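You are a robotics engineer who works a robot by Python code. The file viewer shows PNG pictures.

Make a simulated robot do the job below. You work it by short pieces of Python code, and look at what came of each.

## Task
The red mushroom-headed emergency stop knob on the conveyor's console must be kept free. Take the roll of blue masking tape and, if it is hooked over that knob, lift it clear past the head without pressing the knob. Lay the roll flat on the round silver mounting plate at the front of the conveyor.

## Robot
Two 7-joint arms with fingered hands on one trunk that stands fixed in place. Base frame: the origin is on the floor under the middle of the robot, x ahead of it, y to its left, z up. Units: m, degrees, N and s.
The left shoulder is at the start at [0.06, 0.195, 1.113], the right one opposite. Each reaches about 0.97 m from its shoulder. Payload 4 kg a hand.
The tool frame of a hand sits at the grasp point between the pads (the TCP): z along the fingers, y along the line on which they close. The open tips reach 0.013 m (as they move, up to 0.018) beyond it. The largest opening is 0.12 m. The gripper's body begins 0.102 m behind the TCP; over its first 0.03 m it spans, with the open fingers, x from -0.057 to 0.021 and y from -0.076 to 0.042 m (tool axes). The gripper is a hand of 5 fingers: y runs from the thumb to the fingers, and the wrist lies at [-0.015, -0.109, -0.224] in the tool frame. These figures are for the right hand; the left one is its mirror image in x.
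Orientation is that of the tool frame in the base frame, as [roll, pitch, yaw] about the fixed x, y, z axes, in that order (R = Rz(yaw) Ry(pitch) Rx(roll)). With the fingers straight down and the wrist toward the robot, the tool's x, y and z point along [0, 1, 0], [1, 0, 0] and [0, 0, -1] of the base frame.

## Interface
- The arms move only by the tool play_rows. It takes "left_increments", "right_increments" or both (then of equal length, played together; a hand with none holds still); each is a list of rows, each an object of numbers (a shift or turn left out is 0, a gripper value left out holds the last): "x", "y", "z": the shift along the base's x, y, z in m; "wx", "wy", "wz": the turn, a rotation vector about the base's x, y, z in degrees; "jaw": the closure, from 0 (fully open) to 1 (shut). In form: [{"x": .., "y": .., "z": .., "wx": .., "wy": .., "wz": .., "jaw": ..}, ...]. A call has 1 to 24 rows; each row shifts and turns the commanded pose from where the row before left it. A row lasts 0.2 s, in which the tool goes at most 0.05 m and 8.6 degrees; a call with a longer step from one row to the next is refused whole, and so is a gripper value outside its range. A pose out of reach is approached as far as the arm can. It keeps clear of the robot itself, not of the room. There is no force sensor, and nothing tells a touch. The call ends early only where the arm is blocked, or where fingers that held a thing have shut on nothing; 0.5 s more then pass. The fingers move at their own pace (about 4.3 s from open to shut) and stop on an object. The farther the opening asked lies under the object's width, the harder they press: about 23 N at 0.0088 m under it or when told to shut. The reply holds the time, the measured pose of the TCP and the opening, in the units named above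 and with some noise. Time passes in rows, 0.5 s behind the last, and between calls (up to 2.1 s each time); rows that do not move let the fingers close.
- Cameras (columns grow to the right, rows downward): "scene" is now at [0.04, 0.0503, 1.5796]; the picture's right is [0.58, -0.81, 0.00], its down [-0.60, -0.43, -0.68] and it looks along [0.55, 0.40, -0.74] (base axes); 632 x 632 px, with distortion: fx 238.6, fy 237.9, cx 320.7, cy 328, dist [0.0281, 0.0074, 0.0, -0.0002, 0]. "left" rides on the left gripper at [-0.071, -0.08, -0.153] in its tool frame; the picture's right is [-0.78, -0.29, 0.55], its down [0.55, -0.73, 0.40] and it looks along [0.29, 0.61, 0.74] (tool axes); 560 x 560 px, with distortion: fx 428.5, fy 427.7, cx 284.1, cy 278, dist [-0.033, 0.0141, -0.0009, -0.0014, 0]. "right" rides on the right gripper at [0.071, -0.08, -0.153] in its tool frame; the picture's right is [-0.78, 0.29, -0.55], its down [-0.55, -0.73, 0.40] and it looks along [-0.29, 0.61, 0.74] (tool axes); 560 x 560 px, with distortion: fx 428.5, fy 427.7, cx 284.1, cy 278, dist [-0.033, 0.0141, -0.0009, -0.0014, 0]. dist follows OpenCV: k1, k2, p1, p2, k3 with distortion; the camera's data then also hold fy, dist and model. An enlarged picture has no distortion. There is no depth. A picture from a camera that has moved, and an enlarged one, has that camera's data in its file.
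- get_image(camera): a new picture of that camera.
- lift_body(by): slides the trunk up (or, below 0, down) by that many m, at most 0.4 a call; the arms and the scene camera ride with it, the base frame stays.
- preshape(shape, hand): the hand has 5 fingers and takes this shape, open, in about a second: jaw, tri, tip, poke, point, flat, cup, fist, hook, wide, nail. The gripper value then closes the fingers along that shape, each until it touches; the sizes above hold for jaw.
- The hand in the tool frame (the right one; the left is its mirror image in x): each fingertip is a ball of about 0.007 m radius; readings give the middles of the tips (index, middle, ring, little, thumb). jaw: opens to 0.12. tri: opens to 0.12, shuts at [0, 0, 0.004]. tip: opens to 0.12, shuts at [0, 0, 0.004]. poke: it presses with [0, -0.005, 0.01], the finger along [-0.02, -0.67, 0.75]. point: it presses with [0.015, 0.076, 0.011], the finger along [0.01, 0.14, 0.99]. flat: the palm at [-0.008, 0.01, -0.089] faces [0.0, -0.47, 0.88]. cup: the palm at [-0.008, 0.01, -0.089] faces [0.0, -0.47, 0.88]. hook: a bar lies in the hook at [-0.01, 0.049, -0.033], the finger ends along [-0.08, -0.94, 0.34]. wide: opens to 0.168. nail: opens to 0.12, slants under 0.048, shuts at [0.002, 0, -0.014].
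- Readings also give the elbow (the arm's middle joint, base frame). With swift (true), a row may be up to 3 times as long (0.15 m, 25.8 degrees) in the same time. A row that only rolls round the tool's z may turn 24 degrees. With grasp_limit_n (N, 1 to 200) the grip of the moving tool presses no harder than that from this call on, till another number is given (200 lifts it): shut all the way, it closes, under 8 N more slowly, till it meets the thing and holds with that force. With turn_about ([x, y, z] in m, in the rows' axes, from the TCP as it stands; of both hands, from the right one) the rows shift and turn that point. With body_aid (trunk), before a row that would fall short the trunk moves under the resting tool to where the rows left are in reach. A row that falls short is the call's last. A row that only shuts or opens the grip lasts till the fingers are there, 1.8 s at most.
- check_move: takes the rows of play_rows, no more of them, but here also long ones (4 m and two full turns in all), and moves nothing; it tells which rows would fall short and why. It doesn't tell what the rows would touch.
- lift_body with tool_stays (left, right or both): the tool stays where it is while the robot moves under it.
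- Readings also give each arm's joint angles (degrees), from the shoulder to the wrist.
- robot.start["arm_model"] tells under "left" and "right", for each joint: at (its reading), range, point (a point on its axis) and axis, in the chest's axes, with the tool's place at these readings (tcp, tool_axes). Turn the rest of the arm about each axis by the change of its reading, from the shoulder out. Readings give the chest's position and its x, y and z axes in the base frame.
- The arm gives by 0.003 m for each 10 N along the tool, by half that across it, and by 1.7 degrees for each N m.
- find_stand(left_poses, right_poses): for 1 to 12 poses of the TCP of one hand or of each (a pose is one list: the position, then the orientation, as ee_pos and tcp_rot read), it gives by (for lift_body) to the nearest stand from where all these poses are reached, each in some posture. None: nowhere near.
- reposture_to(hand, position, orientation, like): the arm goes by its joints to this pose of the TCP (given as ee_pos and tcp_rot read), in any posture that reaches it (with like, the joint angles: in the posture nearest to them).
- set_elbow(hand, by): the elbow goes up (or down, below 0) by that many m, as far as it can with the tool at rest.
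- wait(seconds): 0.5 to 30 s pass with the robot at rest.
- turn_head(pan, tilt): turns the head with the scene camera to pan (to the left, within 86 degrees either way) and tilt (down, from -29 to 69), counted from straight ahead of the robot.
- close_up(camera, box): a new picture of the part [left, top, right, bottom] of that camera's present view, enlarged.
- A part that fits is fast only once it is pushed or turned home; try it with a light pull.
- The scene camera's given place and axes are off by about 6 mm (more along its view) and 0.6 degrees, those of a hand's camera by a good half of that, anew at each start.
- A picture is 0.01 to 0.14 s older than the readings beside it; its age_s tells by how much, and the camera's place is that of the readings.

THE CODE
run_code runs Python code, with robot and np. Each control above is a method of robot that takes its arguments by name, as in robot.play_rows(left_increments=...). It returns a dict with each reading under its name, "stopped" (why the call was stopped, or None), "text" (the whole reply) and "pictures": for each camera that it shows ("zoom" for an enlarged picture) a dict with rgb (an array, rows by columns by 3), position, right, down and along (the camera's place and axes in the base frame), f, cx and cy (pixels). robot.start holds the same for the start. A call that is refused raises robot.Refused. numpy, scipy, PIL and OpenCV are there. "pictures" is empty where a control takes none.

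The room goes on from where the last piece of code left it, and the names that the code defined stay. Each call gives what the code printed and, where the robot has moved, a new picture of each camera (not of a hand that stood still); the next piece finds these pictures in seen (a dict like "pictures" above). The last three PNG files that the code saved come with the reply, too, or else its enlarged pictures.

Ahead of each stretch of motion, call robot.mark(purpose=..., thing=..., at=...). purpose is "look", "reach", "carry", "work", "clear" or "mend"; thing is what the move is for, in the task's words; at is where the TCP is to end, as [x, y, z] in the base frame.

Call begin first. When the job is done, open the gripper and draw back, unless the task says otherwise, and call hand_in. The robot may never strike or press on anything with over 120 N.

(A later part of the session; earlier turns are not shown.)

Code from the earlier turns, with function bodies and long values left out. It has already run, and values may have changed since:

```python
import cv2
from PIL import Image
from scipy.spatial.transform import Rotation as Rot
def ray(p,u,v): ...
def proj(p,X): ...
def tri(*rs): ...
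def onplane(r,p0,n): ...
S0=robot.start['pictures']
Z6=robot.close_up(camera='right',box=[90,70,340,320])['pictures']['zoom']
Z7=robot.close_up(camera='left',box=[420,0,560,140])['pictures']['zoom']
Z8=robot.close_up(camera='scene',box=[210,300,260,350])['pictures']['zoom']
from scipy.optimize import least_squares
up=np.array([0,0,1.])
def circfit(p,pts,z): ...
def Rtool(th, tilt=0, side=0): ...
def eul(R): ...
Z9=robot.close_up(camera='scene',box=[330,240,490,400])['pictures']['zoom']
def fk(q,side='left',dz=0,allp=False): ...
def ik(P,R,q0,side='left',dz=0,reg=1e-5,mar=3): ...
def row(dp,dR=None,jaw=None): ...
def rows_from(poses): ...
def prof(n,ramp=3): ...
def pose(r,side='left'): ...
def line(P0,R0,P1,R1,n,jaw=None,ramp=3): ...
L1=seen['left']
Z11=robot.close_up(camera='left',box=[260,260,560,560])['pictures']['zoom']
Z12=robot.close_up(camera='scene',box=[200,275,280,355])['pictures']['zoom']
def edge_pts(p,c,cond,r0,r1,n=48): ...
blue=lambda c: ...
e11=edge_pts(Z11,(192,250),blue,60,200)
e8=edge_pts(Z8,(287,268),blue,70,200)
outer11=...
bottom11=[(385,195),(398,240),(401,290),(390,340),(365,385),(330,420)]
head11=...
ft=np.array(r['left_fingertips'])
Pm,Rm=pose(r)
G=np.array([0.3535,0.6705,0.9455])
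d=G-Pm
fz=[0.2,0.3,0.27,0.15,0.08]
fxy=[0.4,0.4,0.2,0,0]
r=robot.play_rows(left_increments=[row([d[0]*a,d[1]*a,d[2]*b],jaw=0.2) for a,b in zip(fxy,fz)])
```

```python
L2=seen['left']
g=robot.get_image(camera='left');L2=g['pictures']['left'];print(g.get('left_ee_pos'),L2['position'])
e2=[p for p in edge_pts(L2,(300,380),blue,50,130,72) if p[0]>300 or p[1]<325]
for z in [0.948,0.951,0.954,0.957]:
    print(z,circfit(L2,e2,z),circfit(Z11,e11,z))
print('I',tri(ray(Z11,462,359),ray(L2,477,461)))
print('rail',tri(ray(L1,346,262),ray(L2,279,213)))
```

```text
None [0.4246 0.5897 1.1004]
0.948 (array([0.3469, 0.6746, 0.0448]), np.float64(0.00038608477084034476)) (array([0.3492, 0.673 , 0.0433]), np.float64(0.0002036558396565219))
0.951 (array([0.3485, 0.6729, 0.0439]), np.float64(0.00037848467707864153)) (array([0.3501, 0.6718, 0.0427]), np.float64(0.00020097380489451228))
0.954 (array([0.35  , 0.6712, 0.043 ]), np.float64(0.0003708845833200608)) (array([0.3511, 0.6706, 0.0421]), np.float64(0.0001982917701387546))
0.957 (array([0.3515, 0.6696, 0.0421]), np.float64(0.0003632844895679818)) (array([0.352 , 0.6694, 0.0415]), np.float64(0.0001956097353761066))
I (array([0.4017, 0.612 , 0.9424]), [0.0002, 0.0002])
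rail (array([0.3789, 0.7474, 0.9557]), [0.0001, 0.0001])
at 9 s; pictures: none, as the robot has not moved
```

```python
r=robot.play_rows(left_increments=[dict(jaw=0.46)],grasp_limit_n=14)
print(r['text'])
Z13=robot.close_up(camera='scene',box=[200,280,280,360])['pictures']['zoom']
```

```text
time_s: 10.4
left_ee_pos: [0.3537, 0.6695, 0.9475]
left_tcp_rot: [-179.8, -0.1, 179.8]
left_opening: 0.1037
left_shape: wide
left_fingertips: [[-0.0056, 0.0574, 0.0051], [0.0113, 0.0583, 0.0051], [0.0287, 0.0543, -0.0003], [0.0422, 0.054, -0.0144], [-0.0004, -0.0631, 0.0023]]
left_joint angles: [55.0, 9.4, 5.5, 122.6, -93.1, 33.5, 117.6]
left_elbow: [0.1173, 0.3816, 1.4075]
right_ee_pos: [0.5624, 0.0418, 1.0946]
right_tcp_rot: [-179.9, 0.1, 90.0]
right_opening: 0.1195
right_shape: jaw
right_fingertips: [[0.0064, 0.0665, 0.0052], [-0.0119, 0.0671, 0.0057], [-0.0283, 0.0683, -0.0004], [-0.0428, 0.0691, -0.019], [-0.0006, -0.0674, 0.0022]]
right_joint angles: [-17.9, 25.7, 16.6, 94.8, 122.5, -50.0, -120.5]
right_elbow: [0.2341, -0.2351, 1.4204]
left joints allow a turn about the tool's z of: [30.0, -140.0]
trunk travel left (down, up): [-0.535, 0.055]
chest position: [0.0023, 0.0024, 1.1137]
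chest axes: [[1.0, 0.0, -0.0014], [0.0, 1.0, -0.0012], [0.0014, 0.0012, 1.0]]
head pan, tilt: [35.8, 47.3]
at 10 s; pictures: scene, left, 065_zoom.png
```

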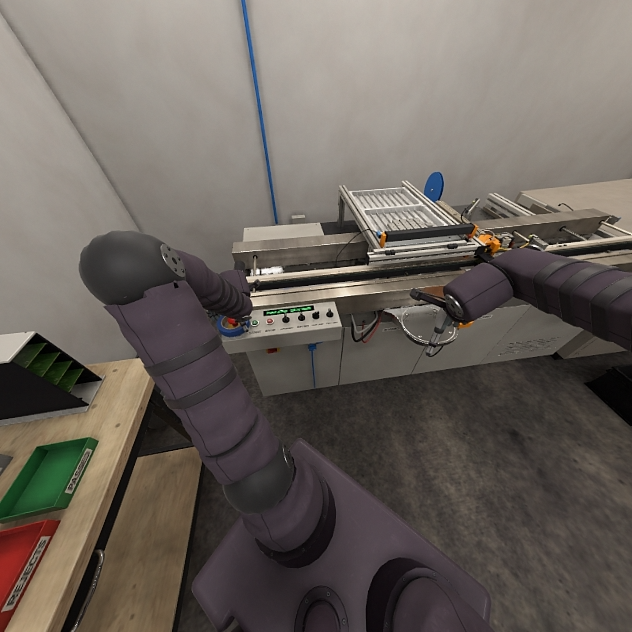

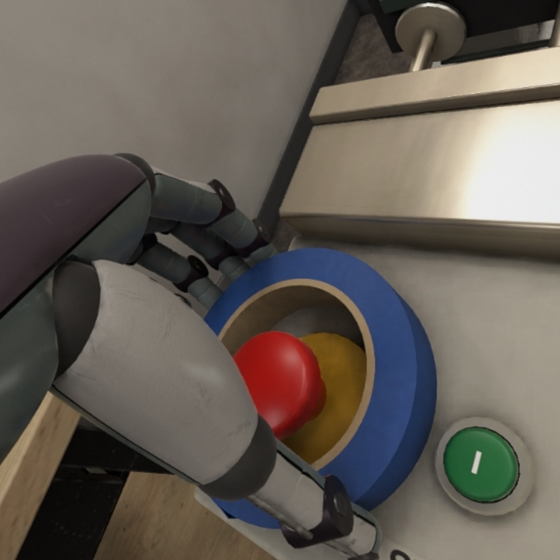

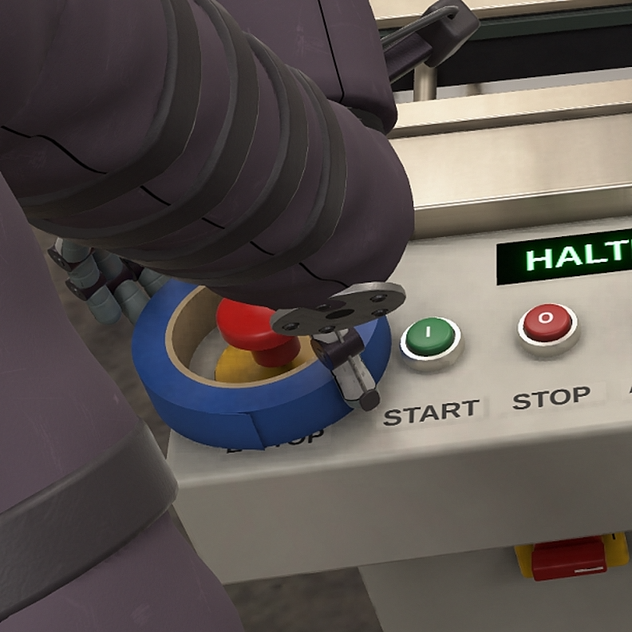

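```python
L3=seen['left'];Pg,Rg=pose(r)
robot.mark(purpose='carry',thing='roll of blue masking tape',at=[0.354,0.666,1.035])
r=robot.play_rows(left_increments=[row([0,-0.001,0.005]),row([0,-0.002,0.010]),row([0,-0.001,0.014]),row([0,0,0.018]),row([0,0,0.022]),row([0,0,0.018])])
print(r['text'])
Z14=robot.close_up(camera='scene',box=[195,270,285,360])['pictures']['zoom']
```

```text
time_s: 12.1
left_ee_pos: [0.3544, 0.6671, 1.0323]
left_tcp_rot: [-179.9, 0.0, 179.8]
left_opening: 0.1126
left_shape: wide
left_fingertips: [[-0.0056, 0.0574, 0.0051], [0.0113, 0.0583, 0.0051], [0.0287, 0.0543, -0.0003], [0.0422, 0.054, -0.0144], [-0.0004, -0.0631, 0.0023]]
left_joint angles: [51.6, 1.2, 7.9, 119.0, -74.0, 39.2, 99.0]
left_elbow: [0.0897, 0.3439, 1.43]
right_ee_pos: [0.5624, 0.0417, 1.0946]
right_tcp_rot: [-179.9, 0.1, 90.0]
right_opening: 0.1195
right_shape: jaw
right_fingertips: [[0.0064, 0.0665, 0.0052], [-0.0119, 0.0671, 0.0057], [-0.0283, 0.0683, -0.0004], [-0.0428, 0.0691, -0.019], [-0.0006, -0.0674, 0.0022]]
right_joint angles: [-17.9, 25.7, 16.6, 94.8, 122.6, -50.0, -120.5]
right_elbow: [0.2341, -0.2351, 1.4204]
left joints allow a turn about the tool's z of: [30.0, -120.0]
trunk travel left (down, up): [-0.535, 0.055]
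chest position: [0.0024, 0.0025, 1.1136]
chest axes: [[1.0, 0.0, -0.0014], [0.0, 1.0, -0.0012], [0.0014, 0.0012, 1.0]]
head pan, tilt: [35.8, 47.3]
at 12 s; pictures: scene, left, 068_zoom.png
```

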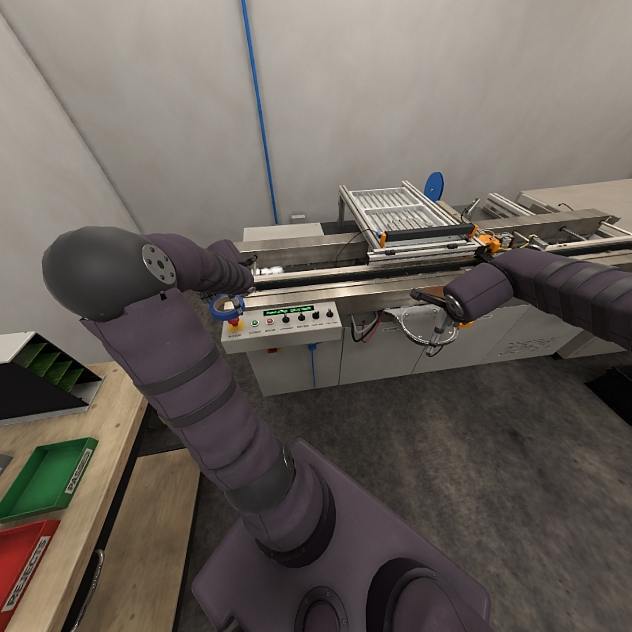

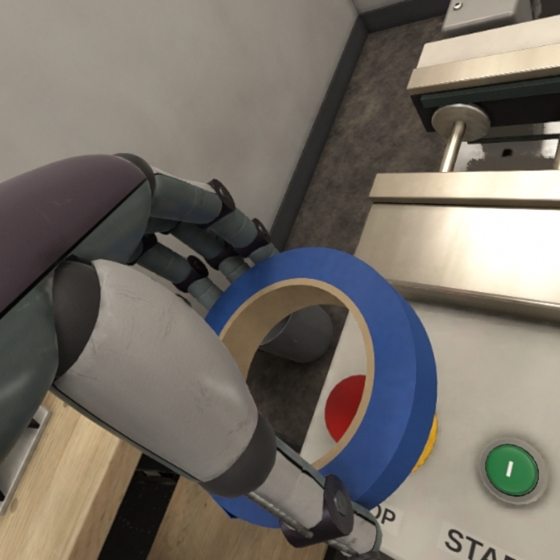

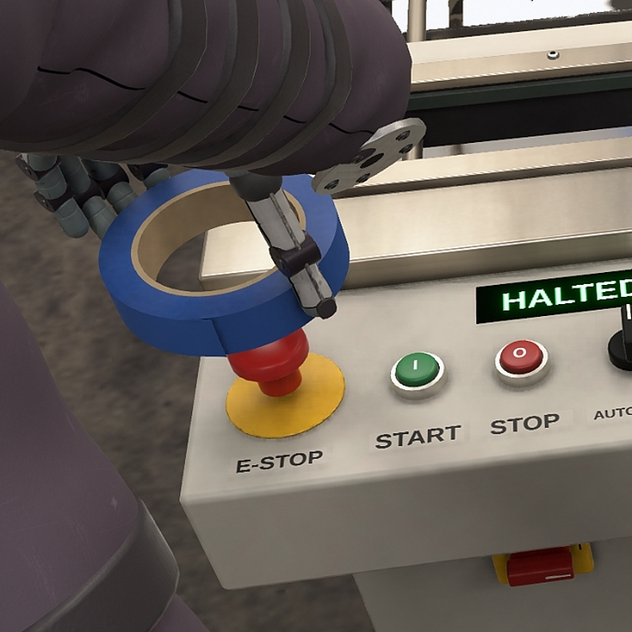

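```python
Pa,Ra=pose(r);L4=seen['left']
Pb=np.array([0.856,0.086,0.935]);Rb=Rtool(-5)
n=22;ss=prof(n,4);w=(Rb*Ra.inv()).as_rotvec()
ps=[]
for i,s in enumerate(ss):
    P=Pa+(Pb-Pa)*s
    P[:2]+=-0.02*np.sin(np.pi*s)*np.array([0.707,0.707])
    t=np.clip((i-13)/(n-13),0,1);P[2]=Pa[2]+(Pb[2]-Pa[2])*(3*t*t-2*t**3)
    ps.append((P,Rot.from_rotvec(w*s)*Ra))
Lr=rows_from(ps)
sr=np.diff(prof(11,3));Rr=[row(np.array([-0.05,-0.26,0])*a) for a in sr]+[row([0,0,0])]*(n-11)
print(np.array([p[0] for p in ps]),max(np.linalg.norm([a['x'],a['y'],a['z']]) for a in Lr))
print(robot.check_move(left_increments=Lr+[row([0.008,0,-0.07])],right_increments=Rr+[row([0,0,0])])['text'])
```

```text
[[0.3544 0.6671 1.0323]
 [0.3604 0.6589 1.0323]
 [0.3725 0.6424 1.0323]
 [0.3905 0.6178 1.0323]
 [0.4147 0.585  1.0323]
 [0.4391 0.5523 1.0323]
 [0.4636 0.5199 1.0323]
 [0.4884 0.4877 1.0323]
 [0.5136 0.4559 1.0323]
 [0.539  0.4243 1.0323]
 [0.5649 0.3932 1.0323]
 [0.5911 0.3624 1.0323]
 [0.6177 0.332  1.0323]
 [0.6446 0.302  1.0323]
 [0.672  0.2724 1.029 ]
 [0.6996 0.2431 1.02  ]
 [0.7276 0.2141 1.0071]
 [0.7559 0.1853 0.9917]
 [0.7843 0.1568 0.9756]
 [0.8129 0.1284 0.9602]
 [0.8345 0.1072 0.9473]
 [0.8488 0.0931 0.9383]
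 [0.856  0.086  0.935 ]] 0.04340994508873775
every row is in reach
left fingertips at the last pose, as now bent (base frame): [[0.921, 0.075, 0.862], [0.922, 0.092, 0.862], [0.92, 0.109, 0.867], [0.921, 0.123, 0.882], [0.801, 0.091, 0.864]]
right fingertips at the last pose, as now bent (base frame): [[0.578, -0.213, 1.091], [0.578, -0.23, 1.091], [0.579, -0.247, 1.096], [0.58, -0.262, 1.114], [0.444, -0.219, 1.094]]
at 12 s; pictures: scene
```

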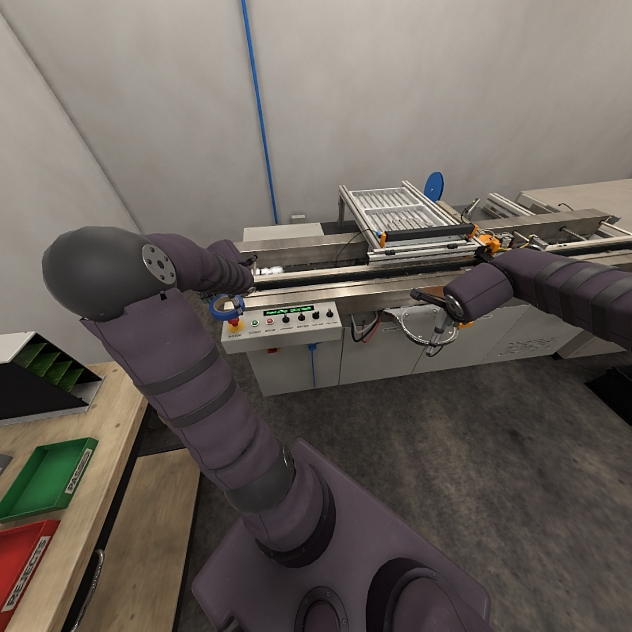

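```python
cap,e=tri(ray(Z9,150,76),ray(S0['left'],265,17));vv=0.707*(cap[0]+cap[1]);print(cap,e,vv)
assert vv>0.81
robot.mark(purpose='carry',thing='roll of blue masking tape',at=[0.862,0.088,0.868])
r=robot.play_rows(left_increments=Lr,right_increments=Rr)
print(r['text'])
Z15=robot.close_up(camera='scene',box=[375,270,480,375])['pictures']['zoom']
```

```text
[0.8712 0.412  1.0411] [0.0007, 0.0007] 0.9072257515424196
time_s: 18.1
left_ee_pos: [0.8547, 0.0848, 0.9368]
left_tcp_rot: [179.8, 0.0, 85.2]
left_opening: 0.106
left_shape: wide
left_fingertips: [[-0.0056, 0.0574, 0.0051], [0.0113, 0.0583, 0.0051], [0.0277, 0.0545, -0.0007], [0.0422, 0.054, -0.0144], [-0.0003, -0.064, 0.003]]
left_joint angles: [5.6, 69.6, 38.7, 55.7, -82.8, 45.9, 42.4]
left_elbow: [0.4017, 0.2402, 1.1979]
right_ee_pos: [0.512, -0.2194, 1.0949]
right_tcp_rot: [-179.9, 0.0, 90.0]
right_opening: 0.1196
right_shape: jaw
right_fingertips: [[0.0064, 0.0665, 0.0052], [-0.0119, 0.0671, 0.0057], [-0.0283, 0.0683, -0.0004], [-0.0428, 0.0691, -0.019], [-0.0006, -0.0674, 0.0022]]
right_joint angles: [11.5, -3.8, 7.3, 119.1, 151.6, -28.0, -170.0]
right_elbow: [0.0744, -0.3155, 1.4439]
left joints allow a turn about the tool's z of: [30.0, -40.0]
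right joints allow a turn about the tool's z of: [340.0, 0.0]
trunk travel left (down, up): [-0.535, 0.055]
chest position: [0.003, -0.002, 1.1111]
chest axes: [[1.0, 0.0, -0.0023], [0.0, 1.0, 0.0004], [0.0023, -0.0004, 1.0]]
head pan, tilt: [35.8, 47.3]
at 18 s; pictures: scene, right, left, 073_zoom.png
```

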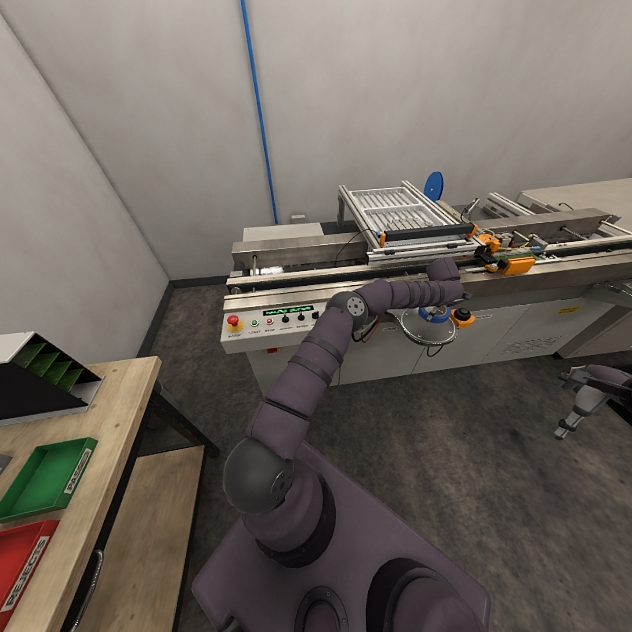

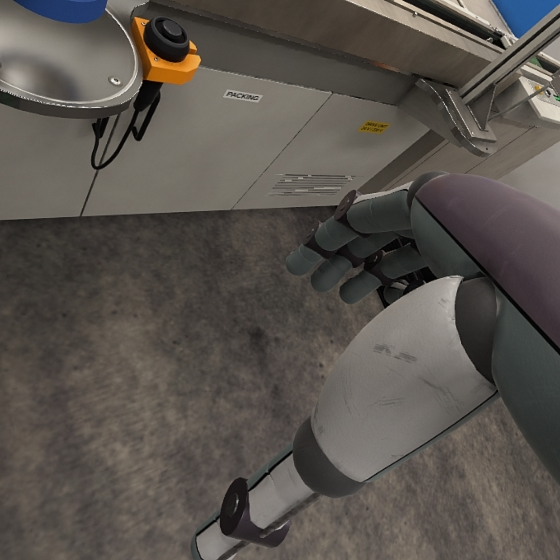

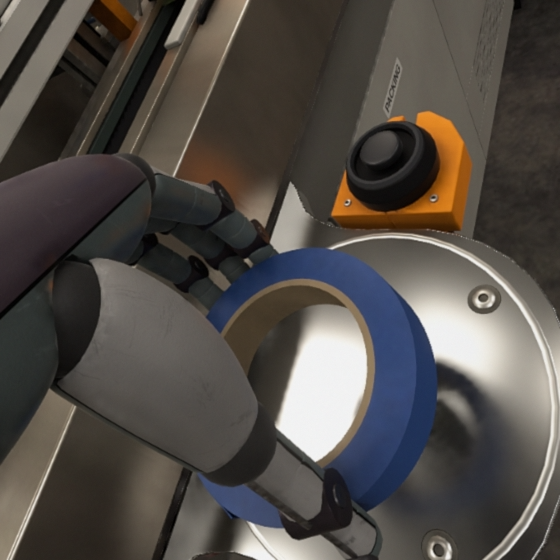

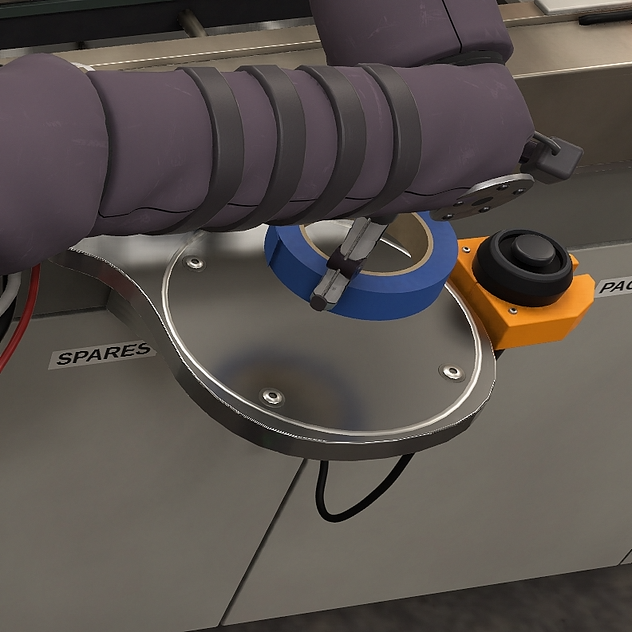

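```python
L5=seen['left'];R5=seen['right']
print('s3',tri(ray(L5,484,297),ray(Z6,404,357),ray(R5,115,80),ray(Z15,452,371)))
print('s3 L/R0',tri(ray(L5,484,297),ray(Z6,404,357)),'L/R1',tri(ray(L5,484,297),ray(R5,115,80)),'R0/R1',tri(ray(Z6,404,357),ray(R5,115,80)),'L/S',tri(ray(L5,484,297),ray(Z15,452,371)))
print('s4 L/R0',tri(ray(L5,438,549),ray(Z6,208,374)),'L/S',tri(ray(L5,438,549),ray(Z15,272,396)))
rim=[(345,243),(390,235),(440,243),(490,268),(530,315),(553,380),(555,440),(540,495),(510,545),(250,530),(270,553)]
for z in [0.845,0.85,0.855,0.86]:
    a=onplane(ray(L5,484,297),[0,0,z],up);b=onplane(ray(L5,438,549),[0,0,z],up)
    print(z,circfit(L5,rim,z),a,b,np.linalg.norm(a-b))
# roll pose in the hand
def rollpose(p,P,R):
    e=[q for q in edge_pts(p,(300,380),lambda c:c[2]>c[0]+25,50,130,72) if (q[0]>325 or q[1]<325)]
    def f(x):
        n=R.apply([x[3],x[4],-1]);n/=np.linalg.norm(n);c=P+R.apply(x[:3])
        return np.r_[[np.linalg.norm(onplane(ray(p,*q),c,n)-c)-0.0418 for q in e],0.002*x[3:]]
    s=least_squares(f,[0,0,-0.01,0,0],loss='soft_l1',f_scale=0.0005);return s.x,len(e),np.abs(s.fun).max()
Pn,Rn=pose(r)
print(rollpose(L3,Pg,Rg),rollpose(L4,Pa,Ra),rollpose(L5,Pn,Rn),sep='\n')
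Image.fromarray(np.hstack([L3['rgb'][200:,150:470],L5['rgb'][200:,150:470]])).resize((1280,720)).save('cmp.png')
```

```text
s3 (array([ 0.8752, -0.0006,  0.8447]), [0.0023, 0.0013, 0.0024, 0.0048])
s3 L/R0 (array([ 0.8775, -0.0026,  0.8402]), [0.0007, 0.0007]) L/R1 (array([ 0.8755, -0.0021,  0.8424]), [0.0012, 0.0012]) R0/R1 (array([ 0.8752, -0.0012,  0.8423]), [0.0004, 0.0004]) L/S (array([0.8716, 0.0006, 0.8527]), [0.0027, 0.0027])
s4 L/R0 (array([0.7817, 0.0907, 0.8454]), [0.001, 0.001]) L/S (array([0.7825, 0.0927, 0.8478]), [0.0017, 0.0017])
0.845 (array([0.8742, 0.0918, 0.1079]), np.float64(0.0009199043582389932)) [ 0.8752 -0.0028  0.845 ] [0.7822 0.0918 0.845 ] 0.1326469977226149
0.85 (array([0.872 , 0.0903, 0.1057]), np.float64(0.000901100099217983)) [ 0.873  -0.0024  0.85  ] [0.7819 0.0903 0.85  ] 0.12993548918372247
0.855 (array([0.8699, 0.0889, 0.1035]), np.float64(0.0008822958402747438)) [ 0.8708 -0.0019  0.855 ] [0.7816 0.0888 0.855 ] 0.12722398064483018
0.86 (array([0.8677, 0.0874, 0.1013]), np.float64(0.0008634915811701754)) [ 0.8687 -0.0014  0.86  ] [0.7814 0.0874 0.86  ] 0.12451247210593776
(array([ 0.0022, -0.0011, -0.0106,  0.0033, -0.0108]), 43, np.float64(0.00042887347286099664))
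(array([ 0.0014, -0.0008, -0.0107,  0.0094, -0.0068]), 43, np.float64(0.00039439941483606494))
(array([ 0.0007, -0.0012, -0.0118,  0.0094, -0.0041]), 42, np.float64(0.00044134921435773355))
at 18 s; pictures: cmp.png
```

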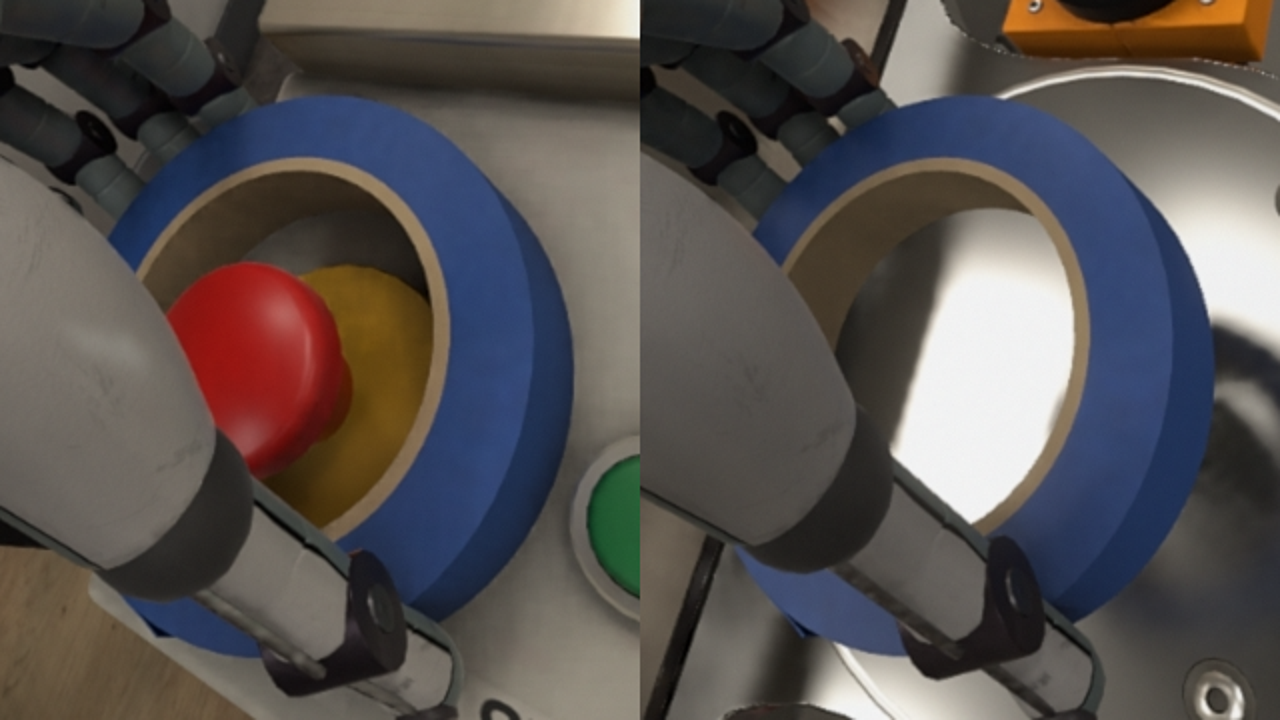

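```python
T=np.array([0.869,0.088,0.872]);d=T-Pn
robot.mark(purpose='carry',thing='roll of blue masking tape',at=[0.869,0.088,0.861])
rows=[row([d[0]*a,d[1]*a,d[2]*b]) for a,b in zip([0.3,0.35,0.25,0.1,0],[0.18,0.28,0.26,0.18,0.10])]
r=robot.play_rows(left_increments=rows)
print(r['text'])
Z16=robot.close_up(camera='scene',box=[390,280,470,360])['pictures']['zoom']
Z17=robot.close_up(camera='right',box=[0,0,160,160])['pictures']['zoom']
```

```text
time_s: 19.6
left_ee_pos: [0.869, 0.0888, 0.8712]
left_tcp_rot: [179.8, 0.1, 85.2]
left_opening: 0.106
left_shape: wide
left_fingertips: [[-0.0056, 0.0574, 0.0051], [0.0113, 0.0583, 0.0051], [0.0277, 0.0545, -0.0007], [0.0422, 0.054, -0.0144], [-0.0003, -0.064, 0.003]]
left_joint angles: [5.2, 77.1, 36.0, 48.8, -83.2, 41.4, 40.7]
left_elbow: [0.4088, 0.2219, 1.1541]
right_ee_pos: [0.5117, -0.2196, 1.0951]
right_tcp_rot: [-179.9, 0.0, 90.0]
right_opening: 0.1196
right_shape: jaw
right_fingertips: [[0.0064, 0.0665, 0.0052], [-0.0119, 0.0671, 0.0057], [-0.0283, 0.0683, -0.0004], [-0.0428, 0.0691, -0.019], [-0.0006, -0.0674, 0.0022]]
right_joint angles: [11.5, -3.9, 7.3, 119.2, 151.7, -28.0, -170.1]
right_elbow: [0.0722, -0.3137, 1.4485]
left joints allow a turn about the tool's z of: [20.0, -30.0]
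trunk travel left (down, up): [-0.535, 0.055]
chest position: [0.0031, -0.0021, 1.1111]
chest axes: [[1.0, 0.0, -0.0024], [0.0, 1.0, 0.0004], [0.0024, -0.0004, 1.0]]
head pan, tilt: [35.8, 47.3]
at 20 s; pictures: scene, left, 076_zoom.png, 077_zoom.png
```

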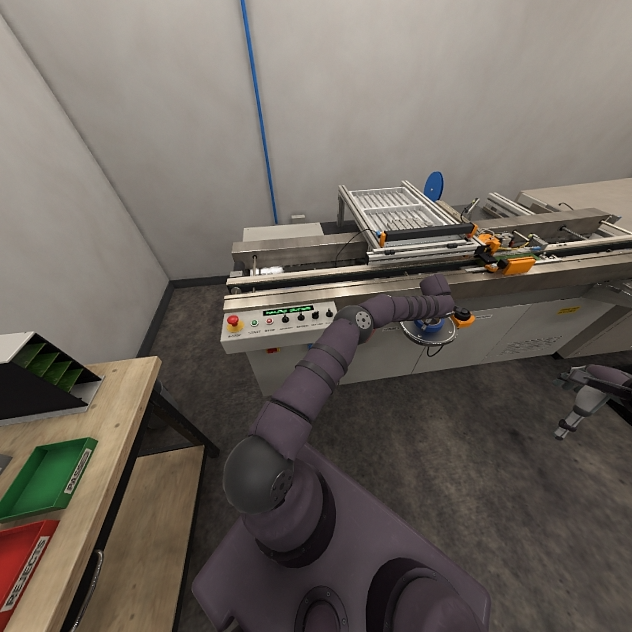

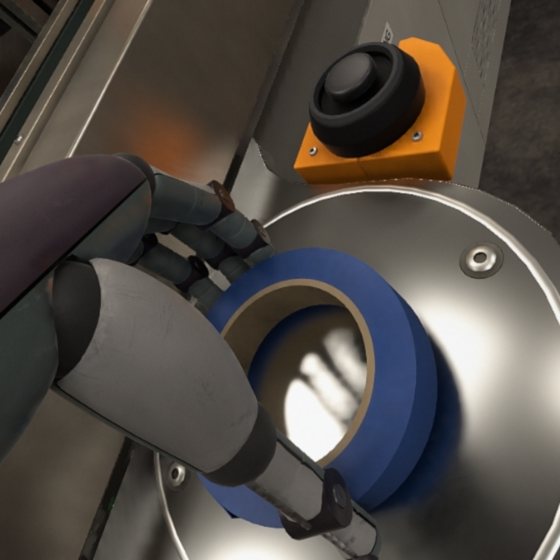

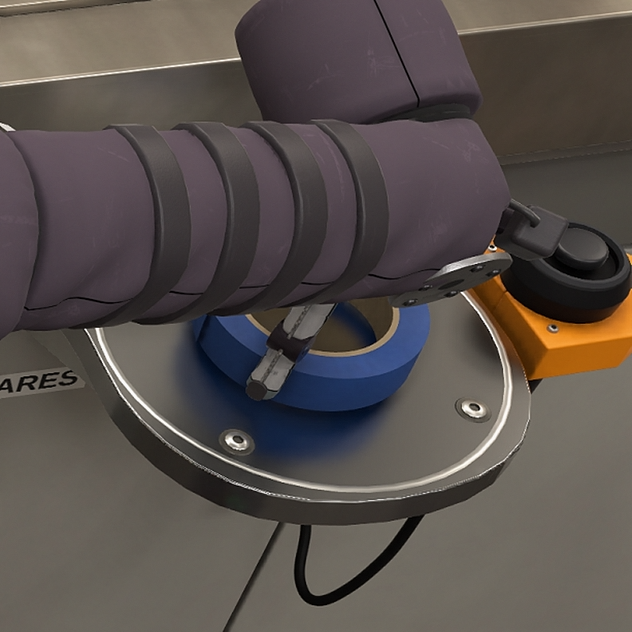

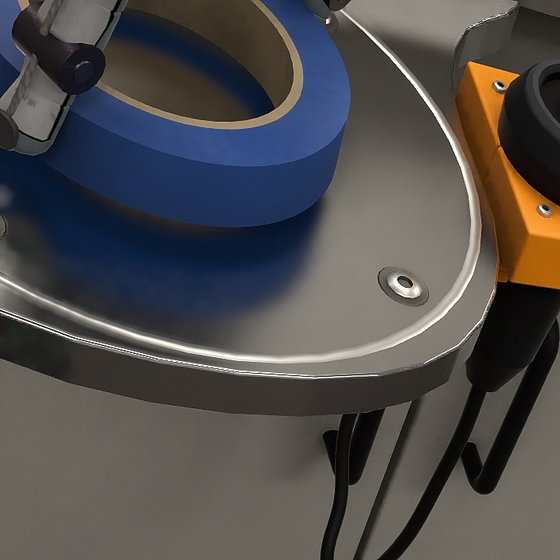

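```python
L6=seen['left'];P6,R6=pose(r)
print('s3 L5/L6',tri(ray(L5,484,298),ray(L6,481,260)),'L6/R',tri(ray(L6,481,260),ray(Z17,403,286)))
print('s1 L6/L0',tri(ray(L6,177,474),ray(Z7,308,65)),'L6/R0',tri(ray(L6,177,474),ray(Z6,136,166)))
print(rollpose(L6,P6,R6))
for z in [0.84,0.845,0.85]:
    a=onplane(ray(L6,481,260),[0,0,z],up);b=onplane(ray(L6,177,474),[0,0,z],up);print(z,(a+b)/2,np.linalg.norm(a-b)/2**.5)
bot=[(45,163),(100,196),(160,219),(230,228),(290,218),(325,195)]
top=[(60,118),(120,146),(180,161),(240,166),(300,158),(338,133),(351,95),(340,52),(315,15)]
for z in [0.85,0.855,0.86]:print('bot',z,circfit(Z17,bot,z))
for z in [0.875,0.88,0.885]:print('top',z,circfit(Z17,top,z))
# mirror image of the core's outer edge on the roll's underside
im=cv2.resize(L6['rgb'][240:540,200:500].copy(),None,fx=3,fy=3,interpolation=cv2.INTER_CUBIC)
im=(255*(im/255.)**0.6).astype(np.uint8)
c=P6+R6.apply([0.0015,-0.001,0]);aa=np.linspace(0,2*np.pi,60)
for z,rad,col in [(P6[2]+0.0108,0.0418,(255,255,0)),(P6[2]-0.0135,0.0382,(0,255,255)),(P6[2]-0.0135-0.02,0.0418,(255,0,0)),(P6[2]-0.0135-0.03,0.0418,(0,255,0))]:
    for u,v in proj(L6,np.c_[c[0]+rad*np.cos(aa),c[1]+rad*np.sin(aa),0*aa+z]): cv2.circle(im,(int((u-200)*3+1),int((v-240)*3+1)),2,col,-1)
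Image.fromarray(im).save('gap.png')
```

```text
s3 L5/L6 (array([ 0.8758, -0.0018,  0.8437]), [0.001, 0.001]) L6/R (array([ 0.8789, -0.0013,  0.8378]), [0.0008, 0.0008])
s1 L6/L0 (array([0.8729, 0.1822, 0.8501]), [0.0012, 0.0012]) L6/R0 (array([0.8719, 0.182 , 0.8478]), [0.0035, 0.0035])
(array([ 0.0021, -0.0017, -0.0132,  0.0134,  0.003 ]), 43, np.float64(0.0004455484953340069))
0.84 [0.8789 0.0954 0.84  ] 0.13722037837131656
0.845 [0.8763 0.0935 0.845 ] 0.1335137230938634
0.85 [0.8737 0.0916 0.85  ] 0.12980706781641022
bot 0.85 (array([0.8673, 0.0893, 0.0571]), np.float64(0.0005122537220574458))
bot 0.855 (array([0.8618, 0.0863, 0.0564]), np.float64(0.0005058264479984309))
bot 0.86 (array([0.8564, 0.0833, 0.0557]), np.float64(0.000499399174014814))
top 0.875 (array([0.866 , 0.0957, 0.062 ]), np.float64(0.0011588355029625783))
top 0.88 (array([0.8601, 0.0924, 0.0612]), np.float64(0.0011433223097971554))
top 0.885 (array([0.8543, 0.0891, 0.0603]), np.float64(0.0011278091171360027))
at 20 s; pictures: gap.png
```

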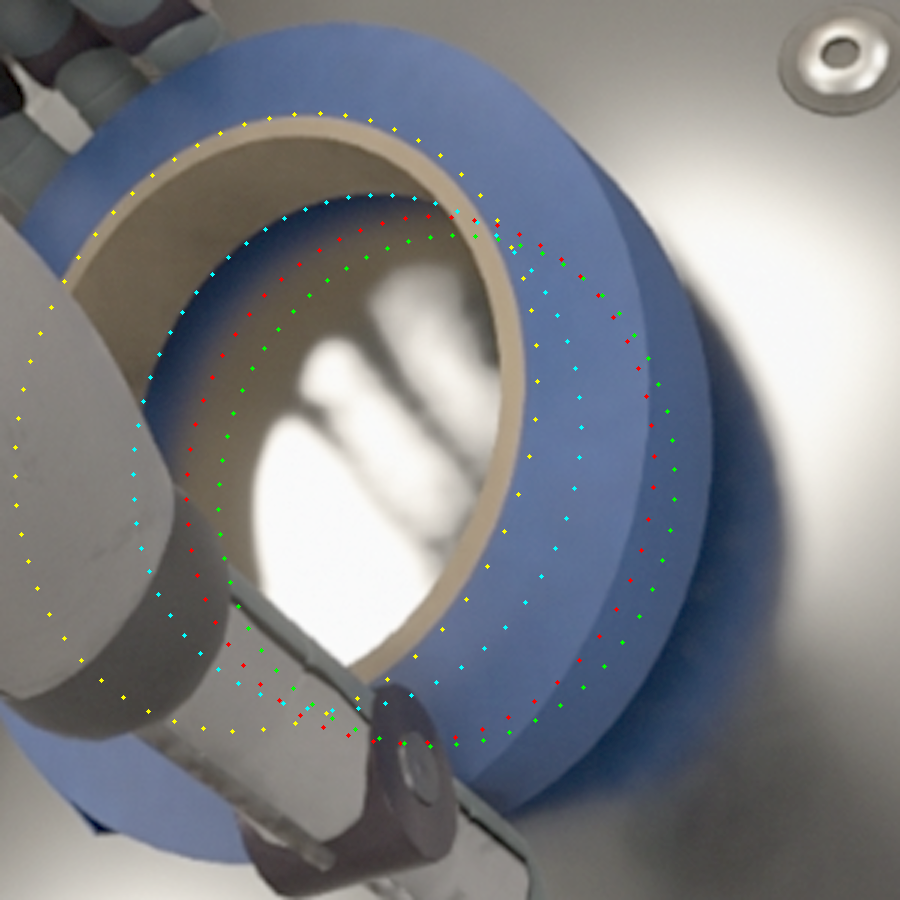

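```python
r=robot.play_rows(left_increments=[row([0,0,-0.0045]),row([0,0,-0.003]),row([0,0,-0.002])])
print(r['text'])
L7=robot.get_image(camera='left')['pictures']['left'];P7,R7=pose(r);print(rollpose(L7,P7,R7))
Z18=robot.close_up(camera='right',box=[0,0,160,160])['pictures']['zoom']
im=cv2.resize(L7['rgb'][240:540,200:500].copy(),(560,560),interpolation=cv2.INTER_CUBIC)
Image.fromarray(np.hstack([(255*(im/255.)**0.6).astype(np.uint8),Z18['rgb']])).save('gap.png')
```

```text
time_s: 20.6
left_ee_pos: [0.8688, 0.0882, 0.8625]
left_tcp_rot: [179.9, 0.0, 85.3]
left_opening: 0.1061
left_shape: wide
left_fingertips: [[-0.0056, 0.0574, 0.0051], [0.0113, 0.0583, 0.0051], [0.0277, 0.0545, -0.0007], [0.0422, 0.054, -0.0144], [-0.0003, -0.064, 0.003]]
left_joint angles: [5.0, 78.0, 35.7, 47.9, -83.2, 41.0, 40.5]
left_elbow: [0.4099, 0.2178, 1.1519]
right_ee_pos: [0.5116, -0.2196, 1.0951]
right_tcp_rot: [-179.9, 0.0, 90.0]
right_opening: 0.1196
right_shape: jaw
right_fingertips: [[0.0064, 0.0665, 0.0052], [-0.0119, 0.0671, 0.0057], [-0.0283, 0.0683, -0.0004], [-0.0428, 0.0691, -0.019], [-0.0006, -0.0674, 0.0022]]
right_joint angles: [11.5, -3.8, 7.3, 119.2, 151.7, -28.0, -170.1]
right_elbow: [0.0722, -0.3137, 1.4485]
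left joints allow a turn about the tool's z of: [20.0, -30.0]
trunk travel left (down, up): [-0.535, 0.055]
chest position: [0.0029, -0.0021, 1.1112]
chest axes: [[1.0, 0.0, -0.0022], [0.0, 1.0, 0.0005], [0.0022, -0.0005, 1.0]]
head pan, tilt: [35.8, 47.3]
(array([ 0.0017,  0.0018, -0.0131,  0.0021, -0.005 ]), 43, np.float64(0.0004915343858354695))
at 21 s; pictures: scene, left, gap.png
```

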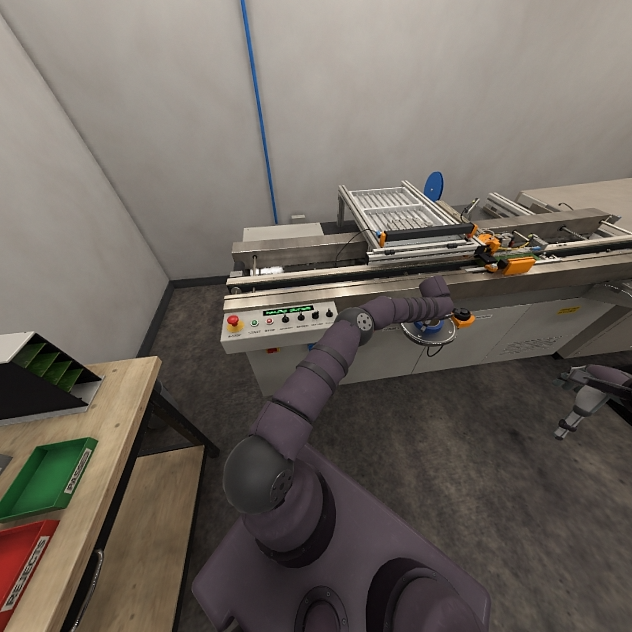

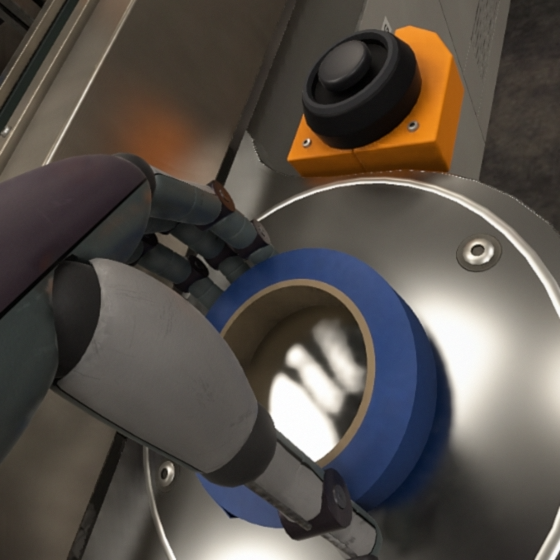

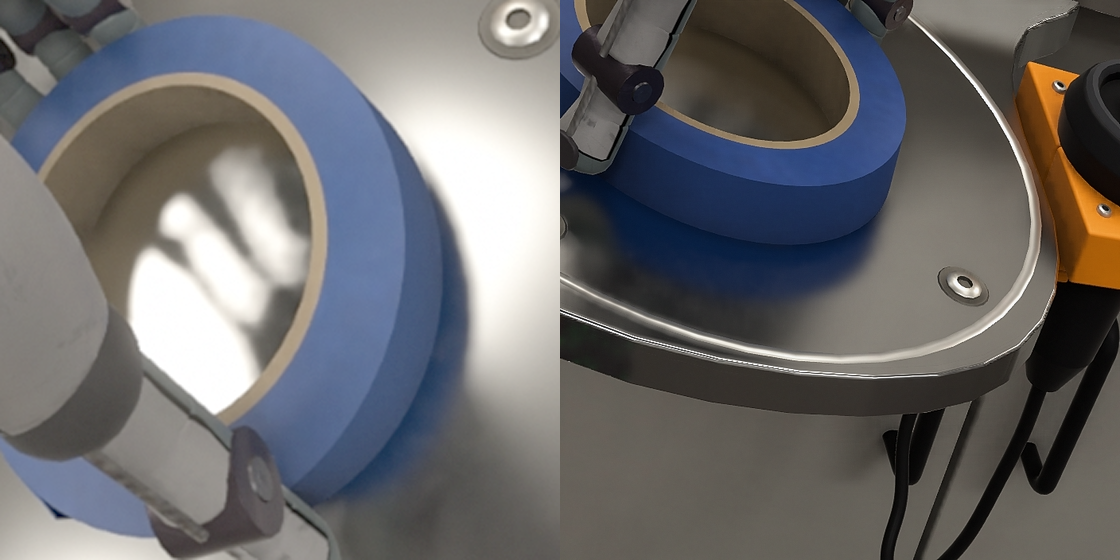

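```python
robot.mark(purpose='clear',thing='roll of blue masking tape',at=[0.74,0.11,1.04])
r=robot.play_rows(left_increments=[dict(jaw=0.21)])
print(r['left_ee_pos'],r['left_opening'],r['left_fingertips'],r['stopped'])
Z18=robot.close_up(camera='right',box=[0,0,160,160])['pictures']['zoom']
```

```text
[0.8687, 0.0883, 0.8629] 0.1329 [[-0.0062, 0.0739, 0.0009], [0.0107, 0.0735, 0.0004], [0.0274, 0.0742, -0.0036], [0.0438, 0.0722, -0.0209], [0.0001, -0.0732, -0.0014]] None
at 22 s; pictures: scene, left, 084_zoom.png
```

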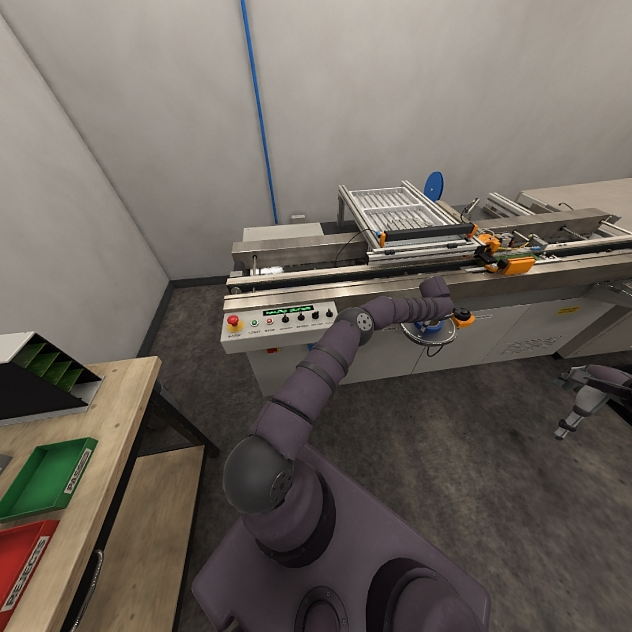

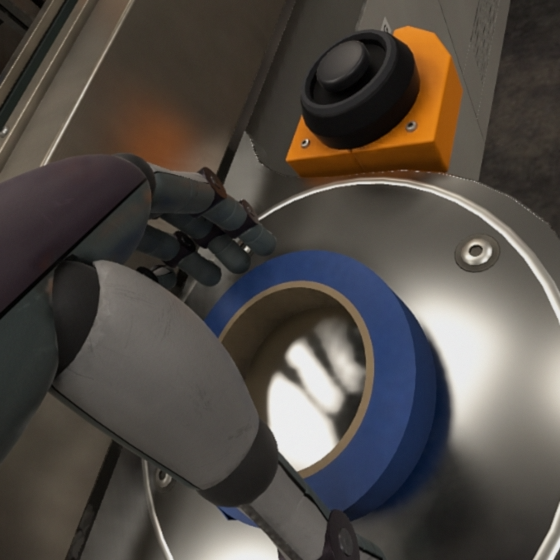

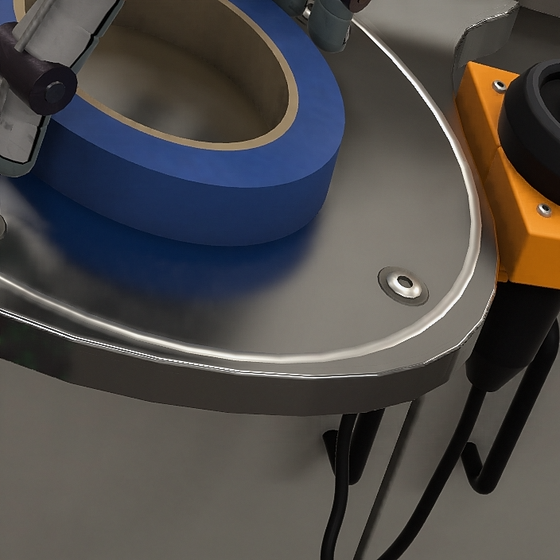

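```python
robot.mark(purpose='clear',thing='roll of blue masking tape',at=[0.729,0.088,1.053])
rows=[row([0,0,0.012]),row([0,0,0.025]),row([-0.008,0,0.035]),row([-0.022,0,0.035]),row([-0.032,0,0.03]),row([-0.036,0,0.025]),row([-0.028,0,0.018]),row([-0.014,0,0.01])]
r=robot.play_rows(left_increments=rows)
print(r['left_ee_pos'],r['stopped'])
Za=robot.close_up(camera='scene',box=[390,285,475,370])['pictures']['zoom']
Zb=robot.close_up(camera='scene',box=[215,260,345,390])['pictures']['zoom']
Zc=robot.close_up(camera='scene',box=[210,300,260,350])['pictures']['zoom']
```

```text
[0.7294, 0.0892, 1.0518] None
at 24 s; pictures: scene, left, 087_zoom.png, 088_zoom.png, 089_zoom.png
```

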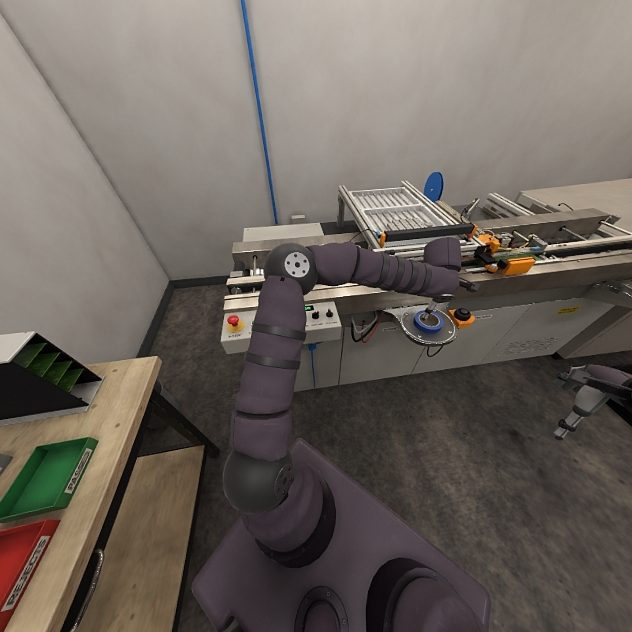

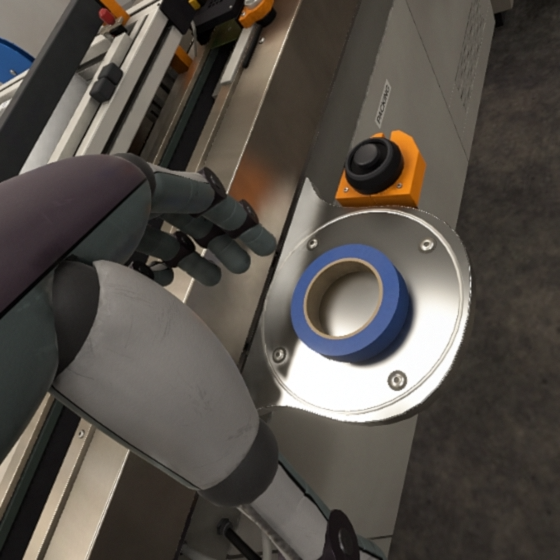

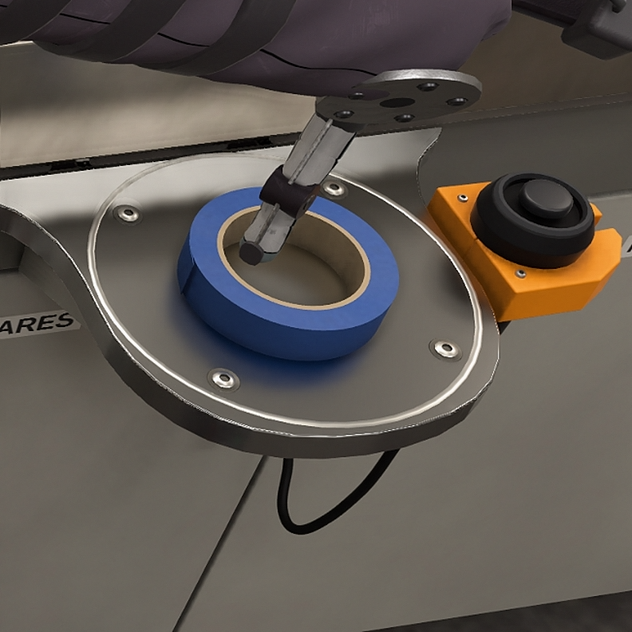

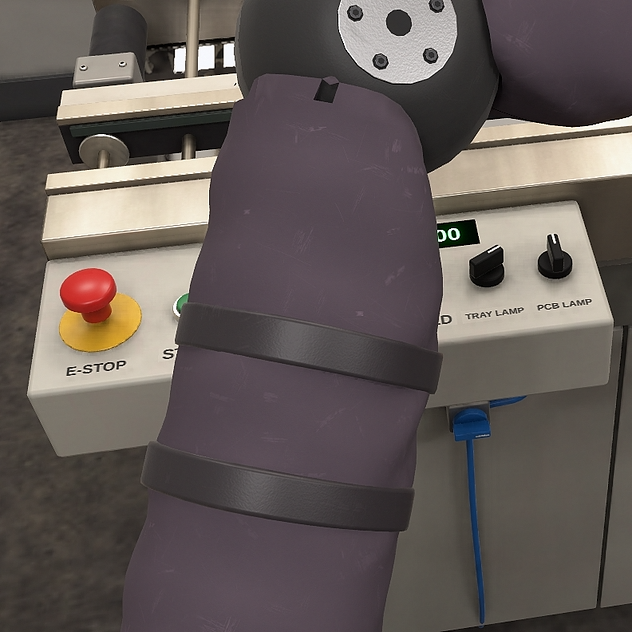

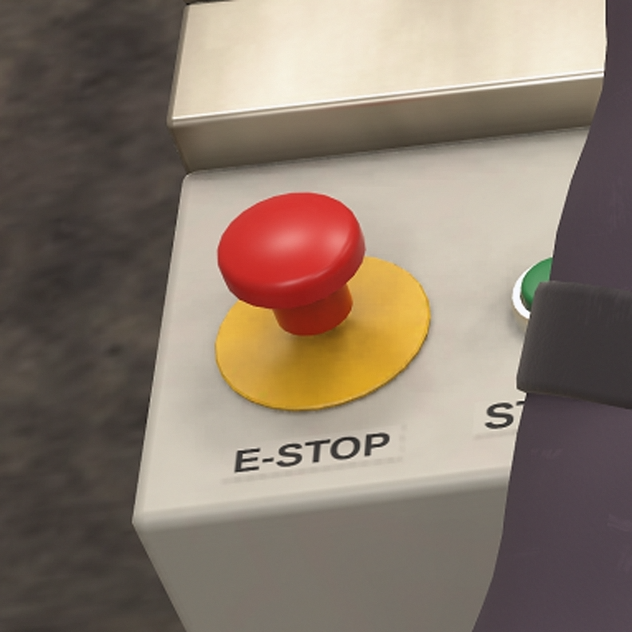

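Request:
hand_in()

```text
Handed in.
```

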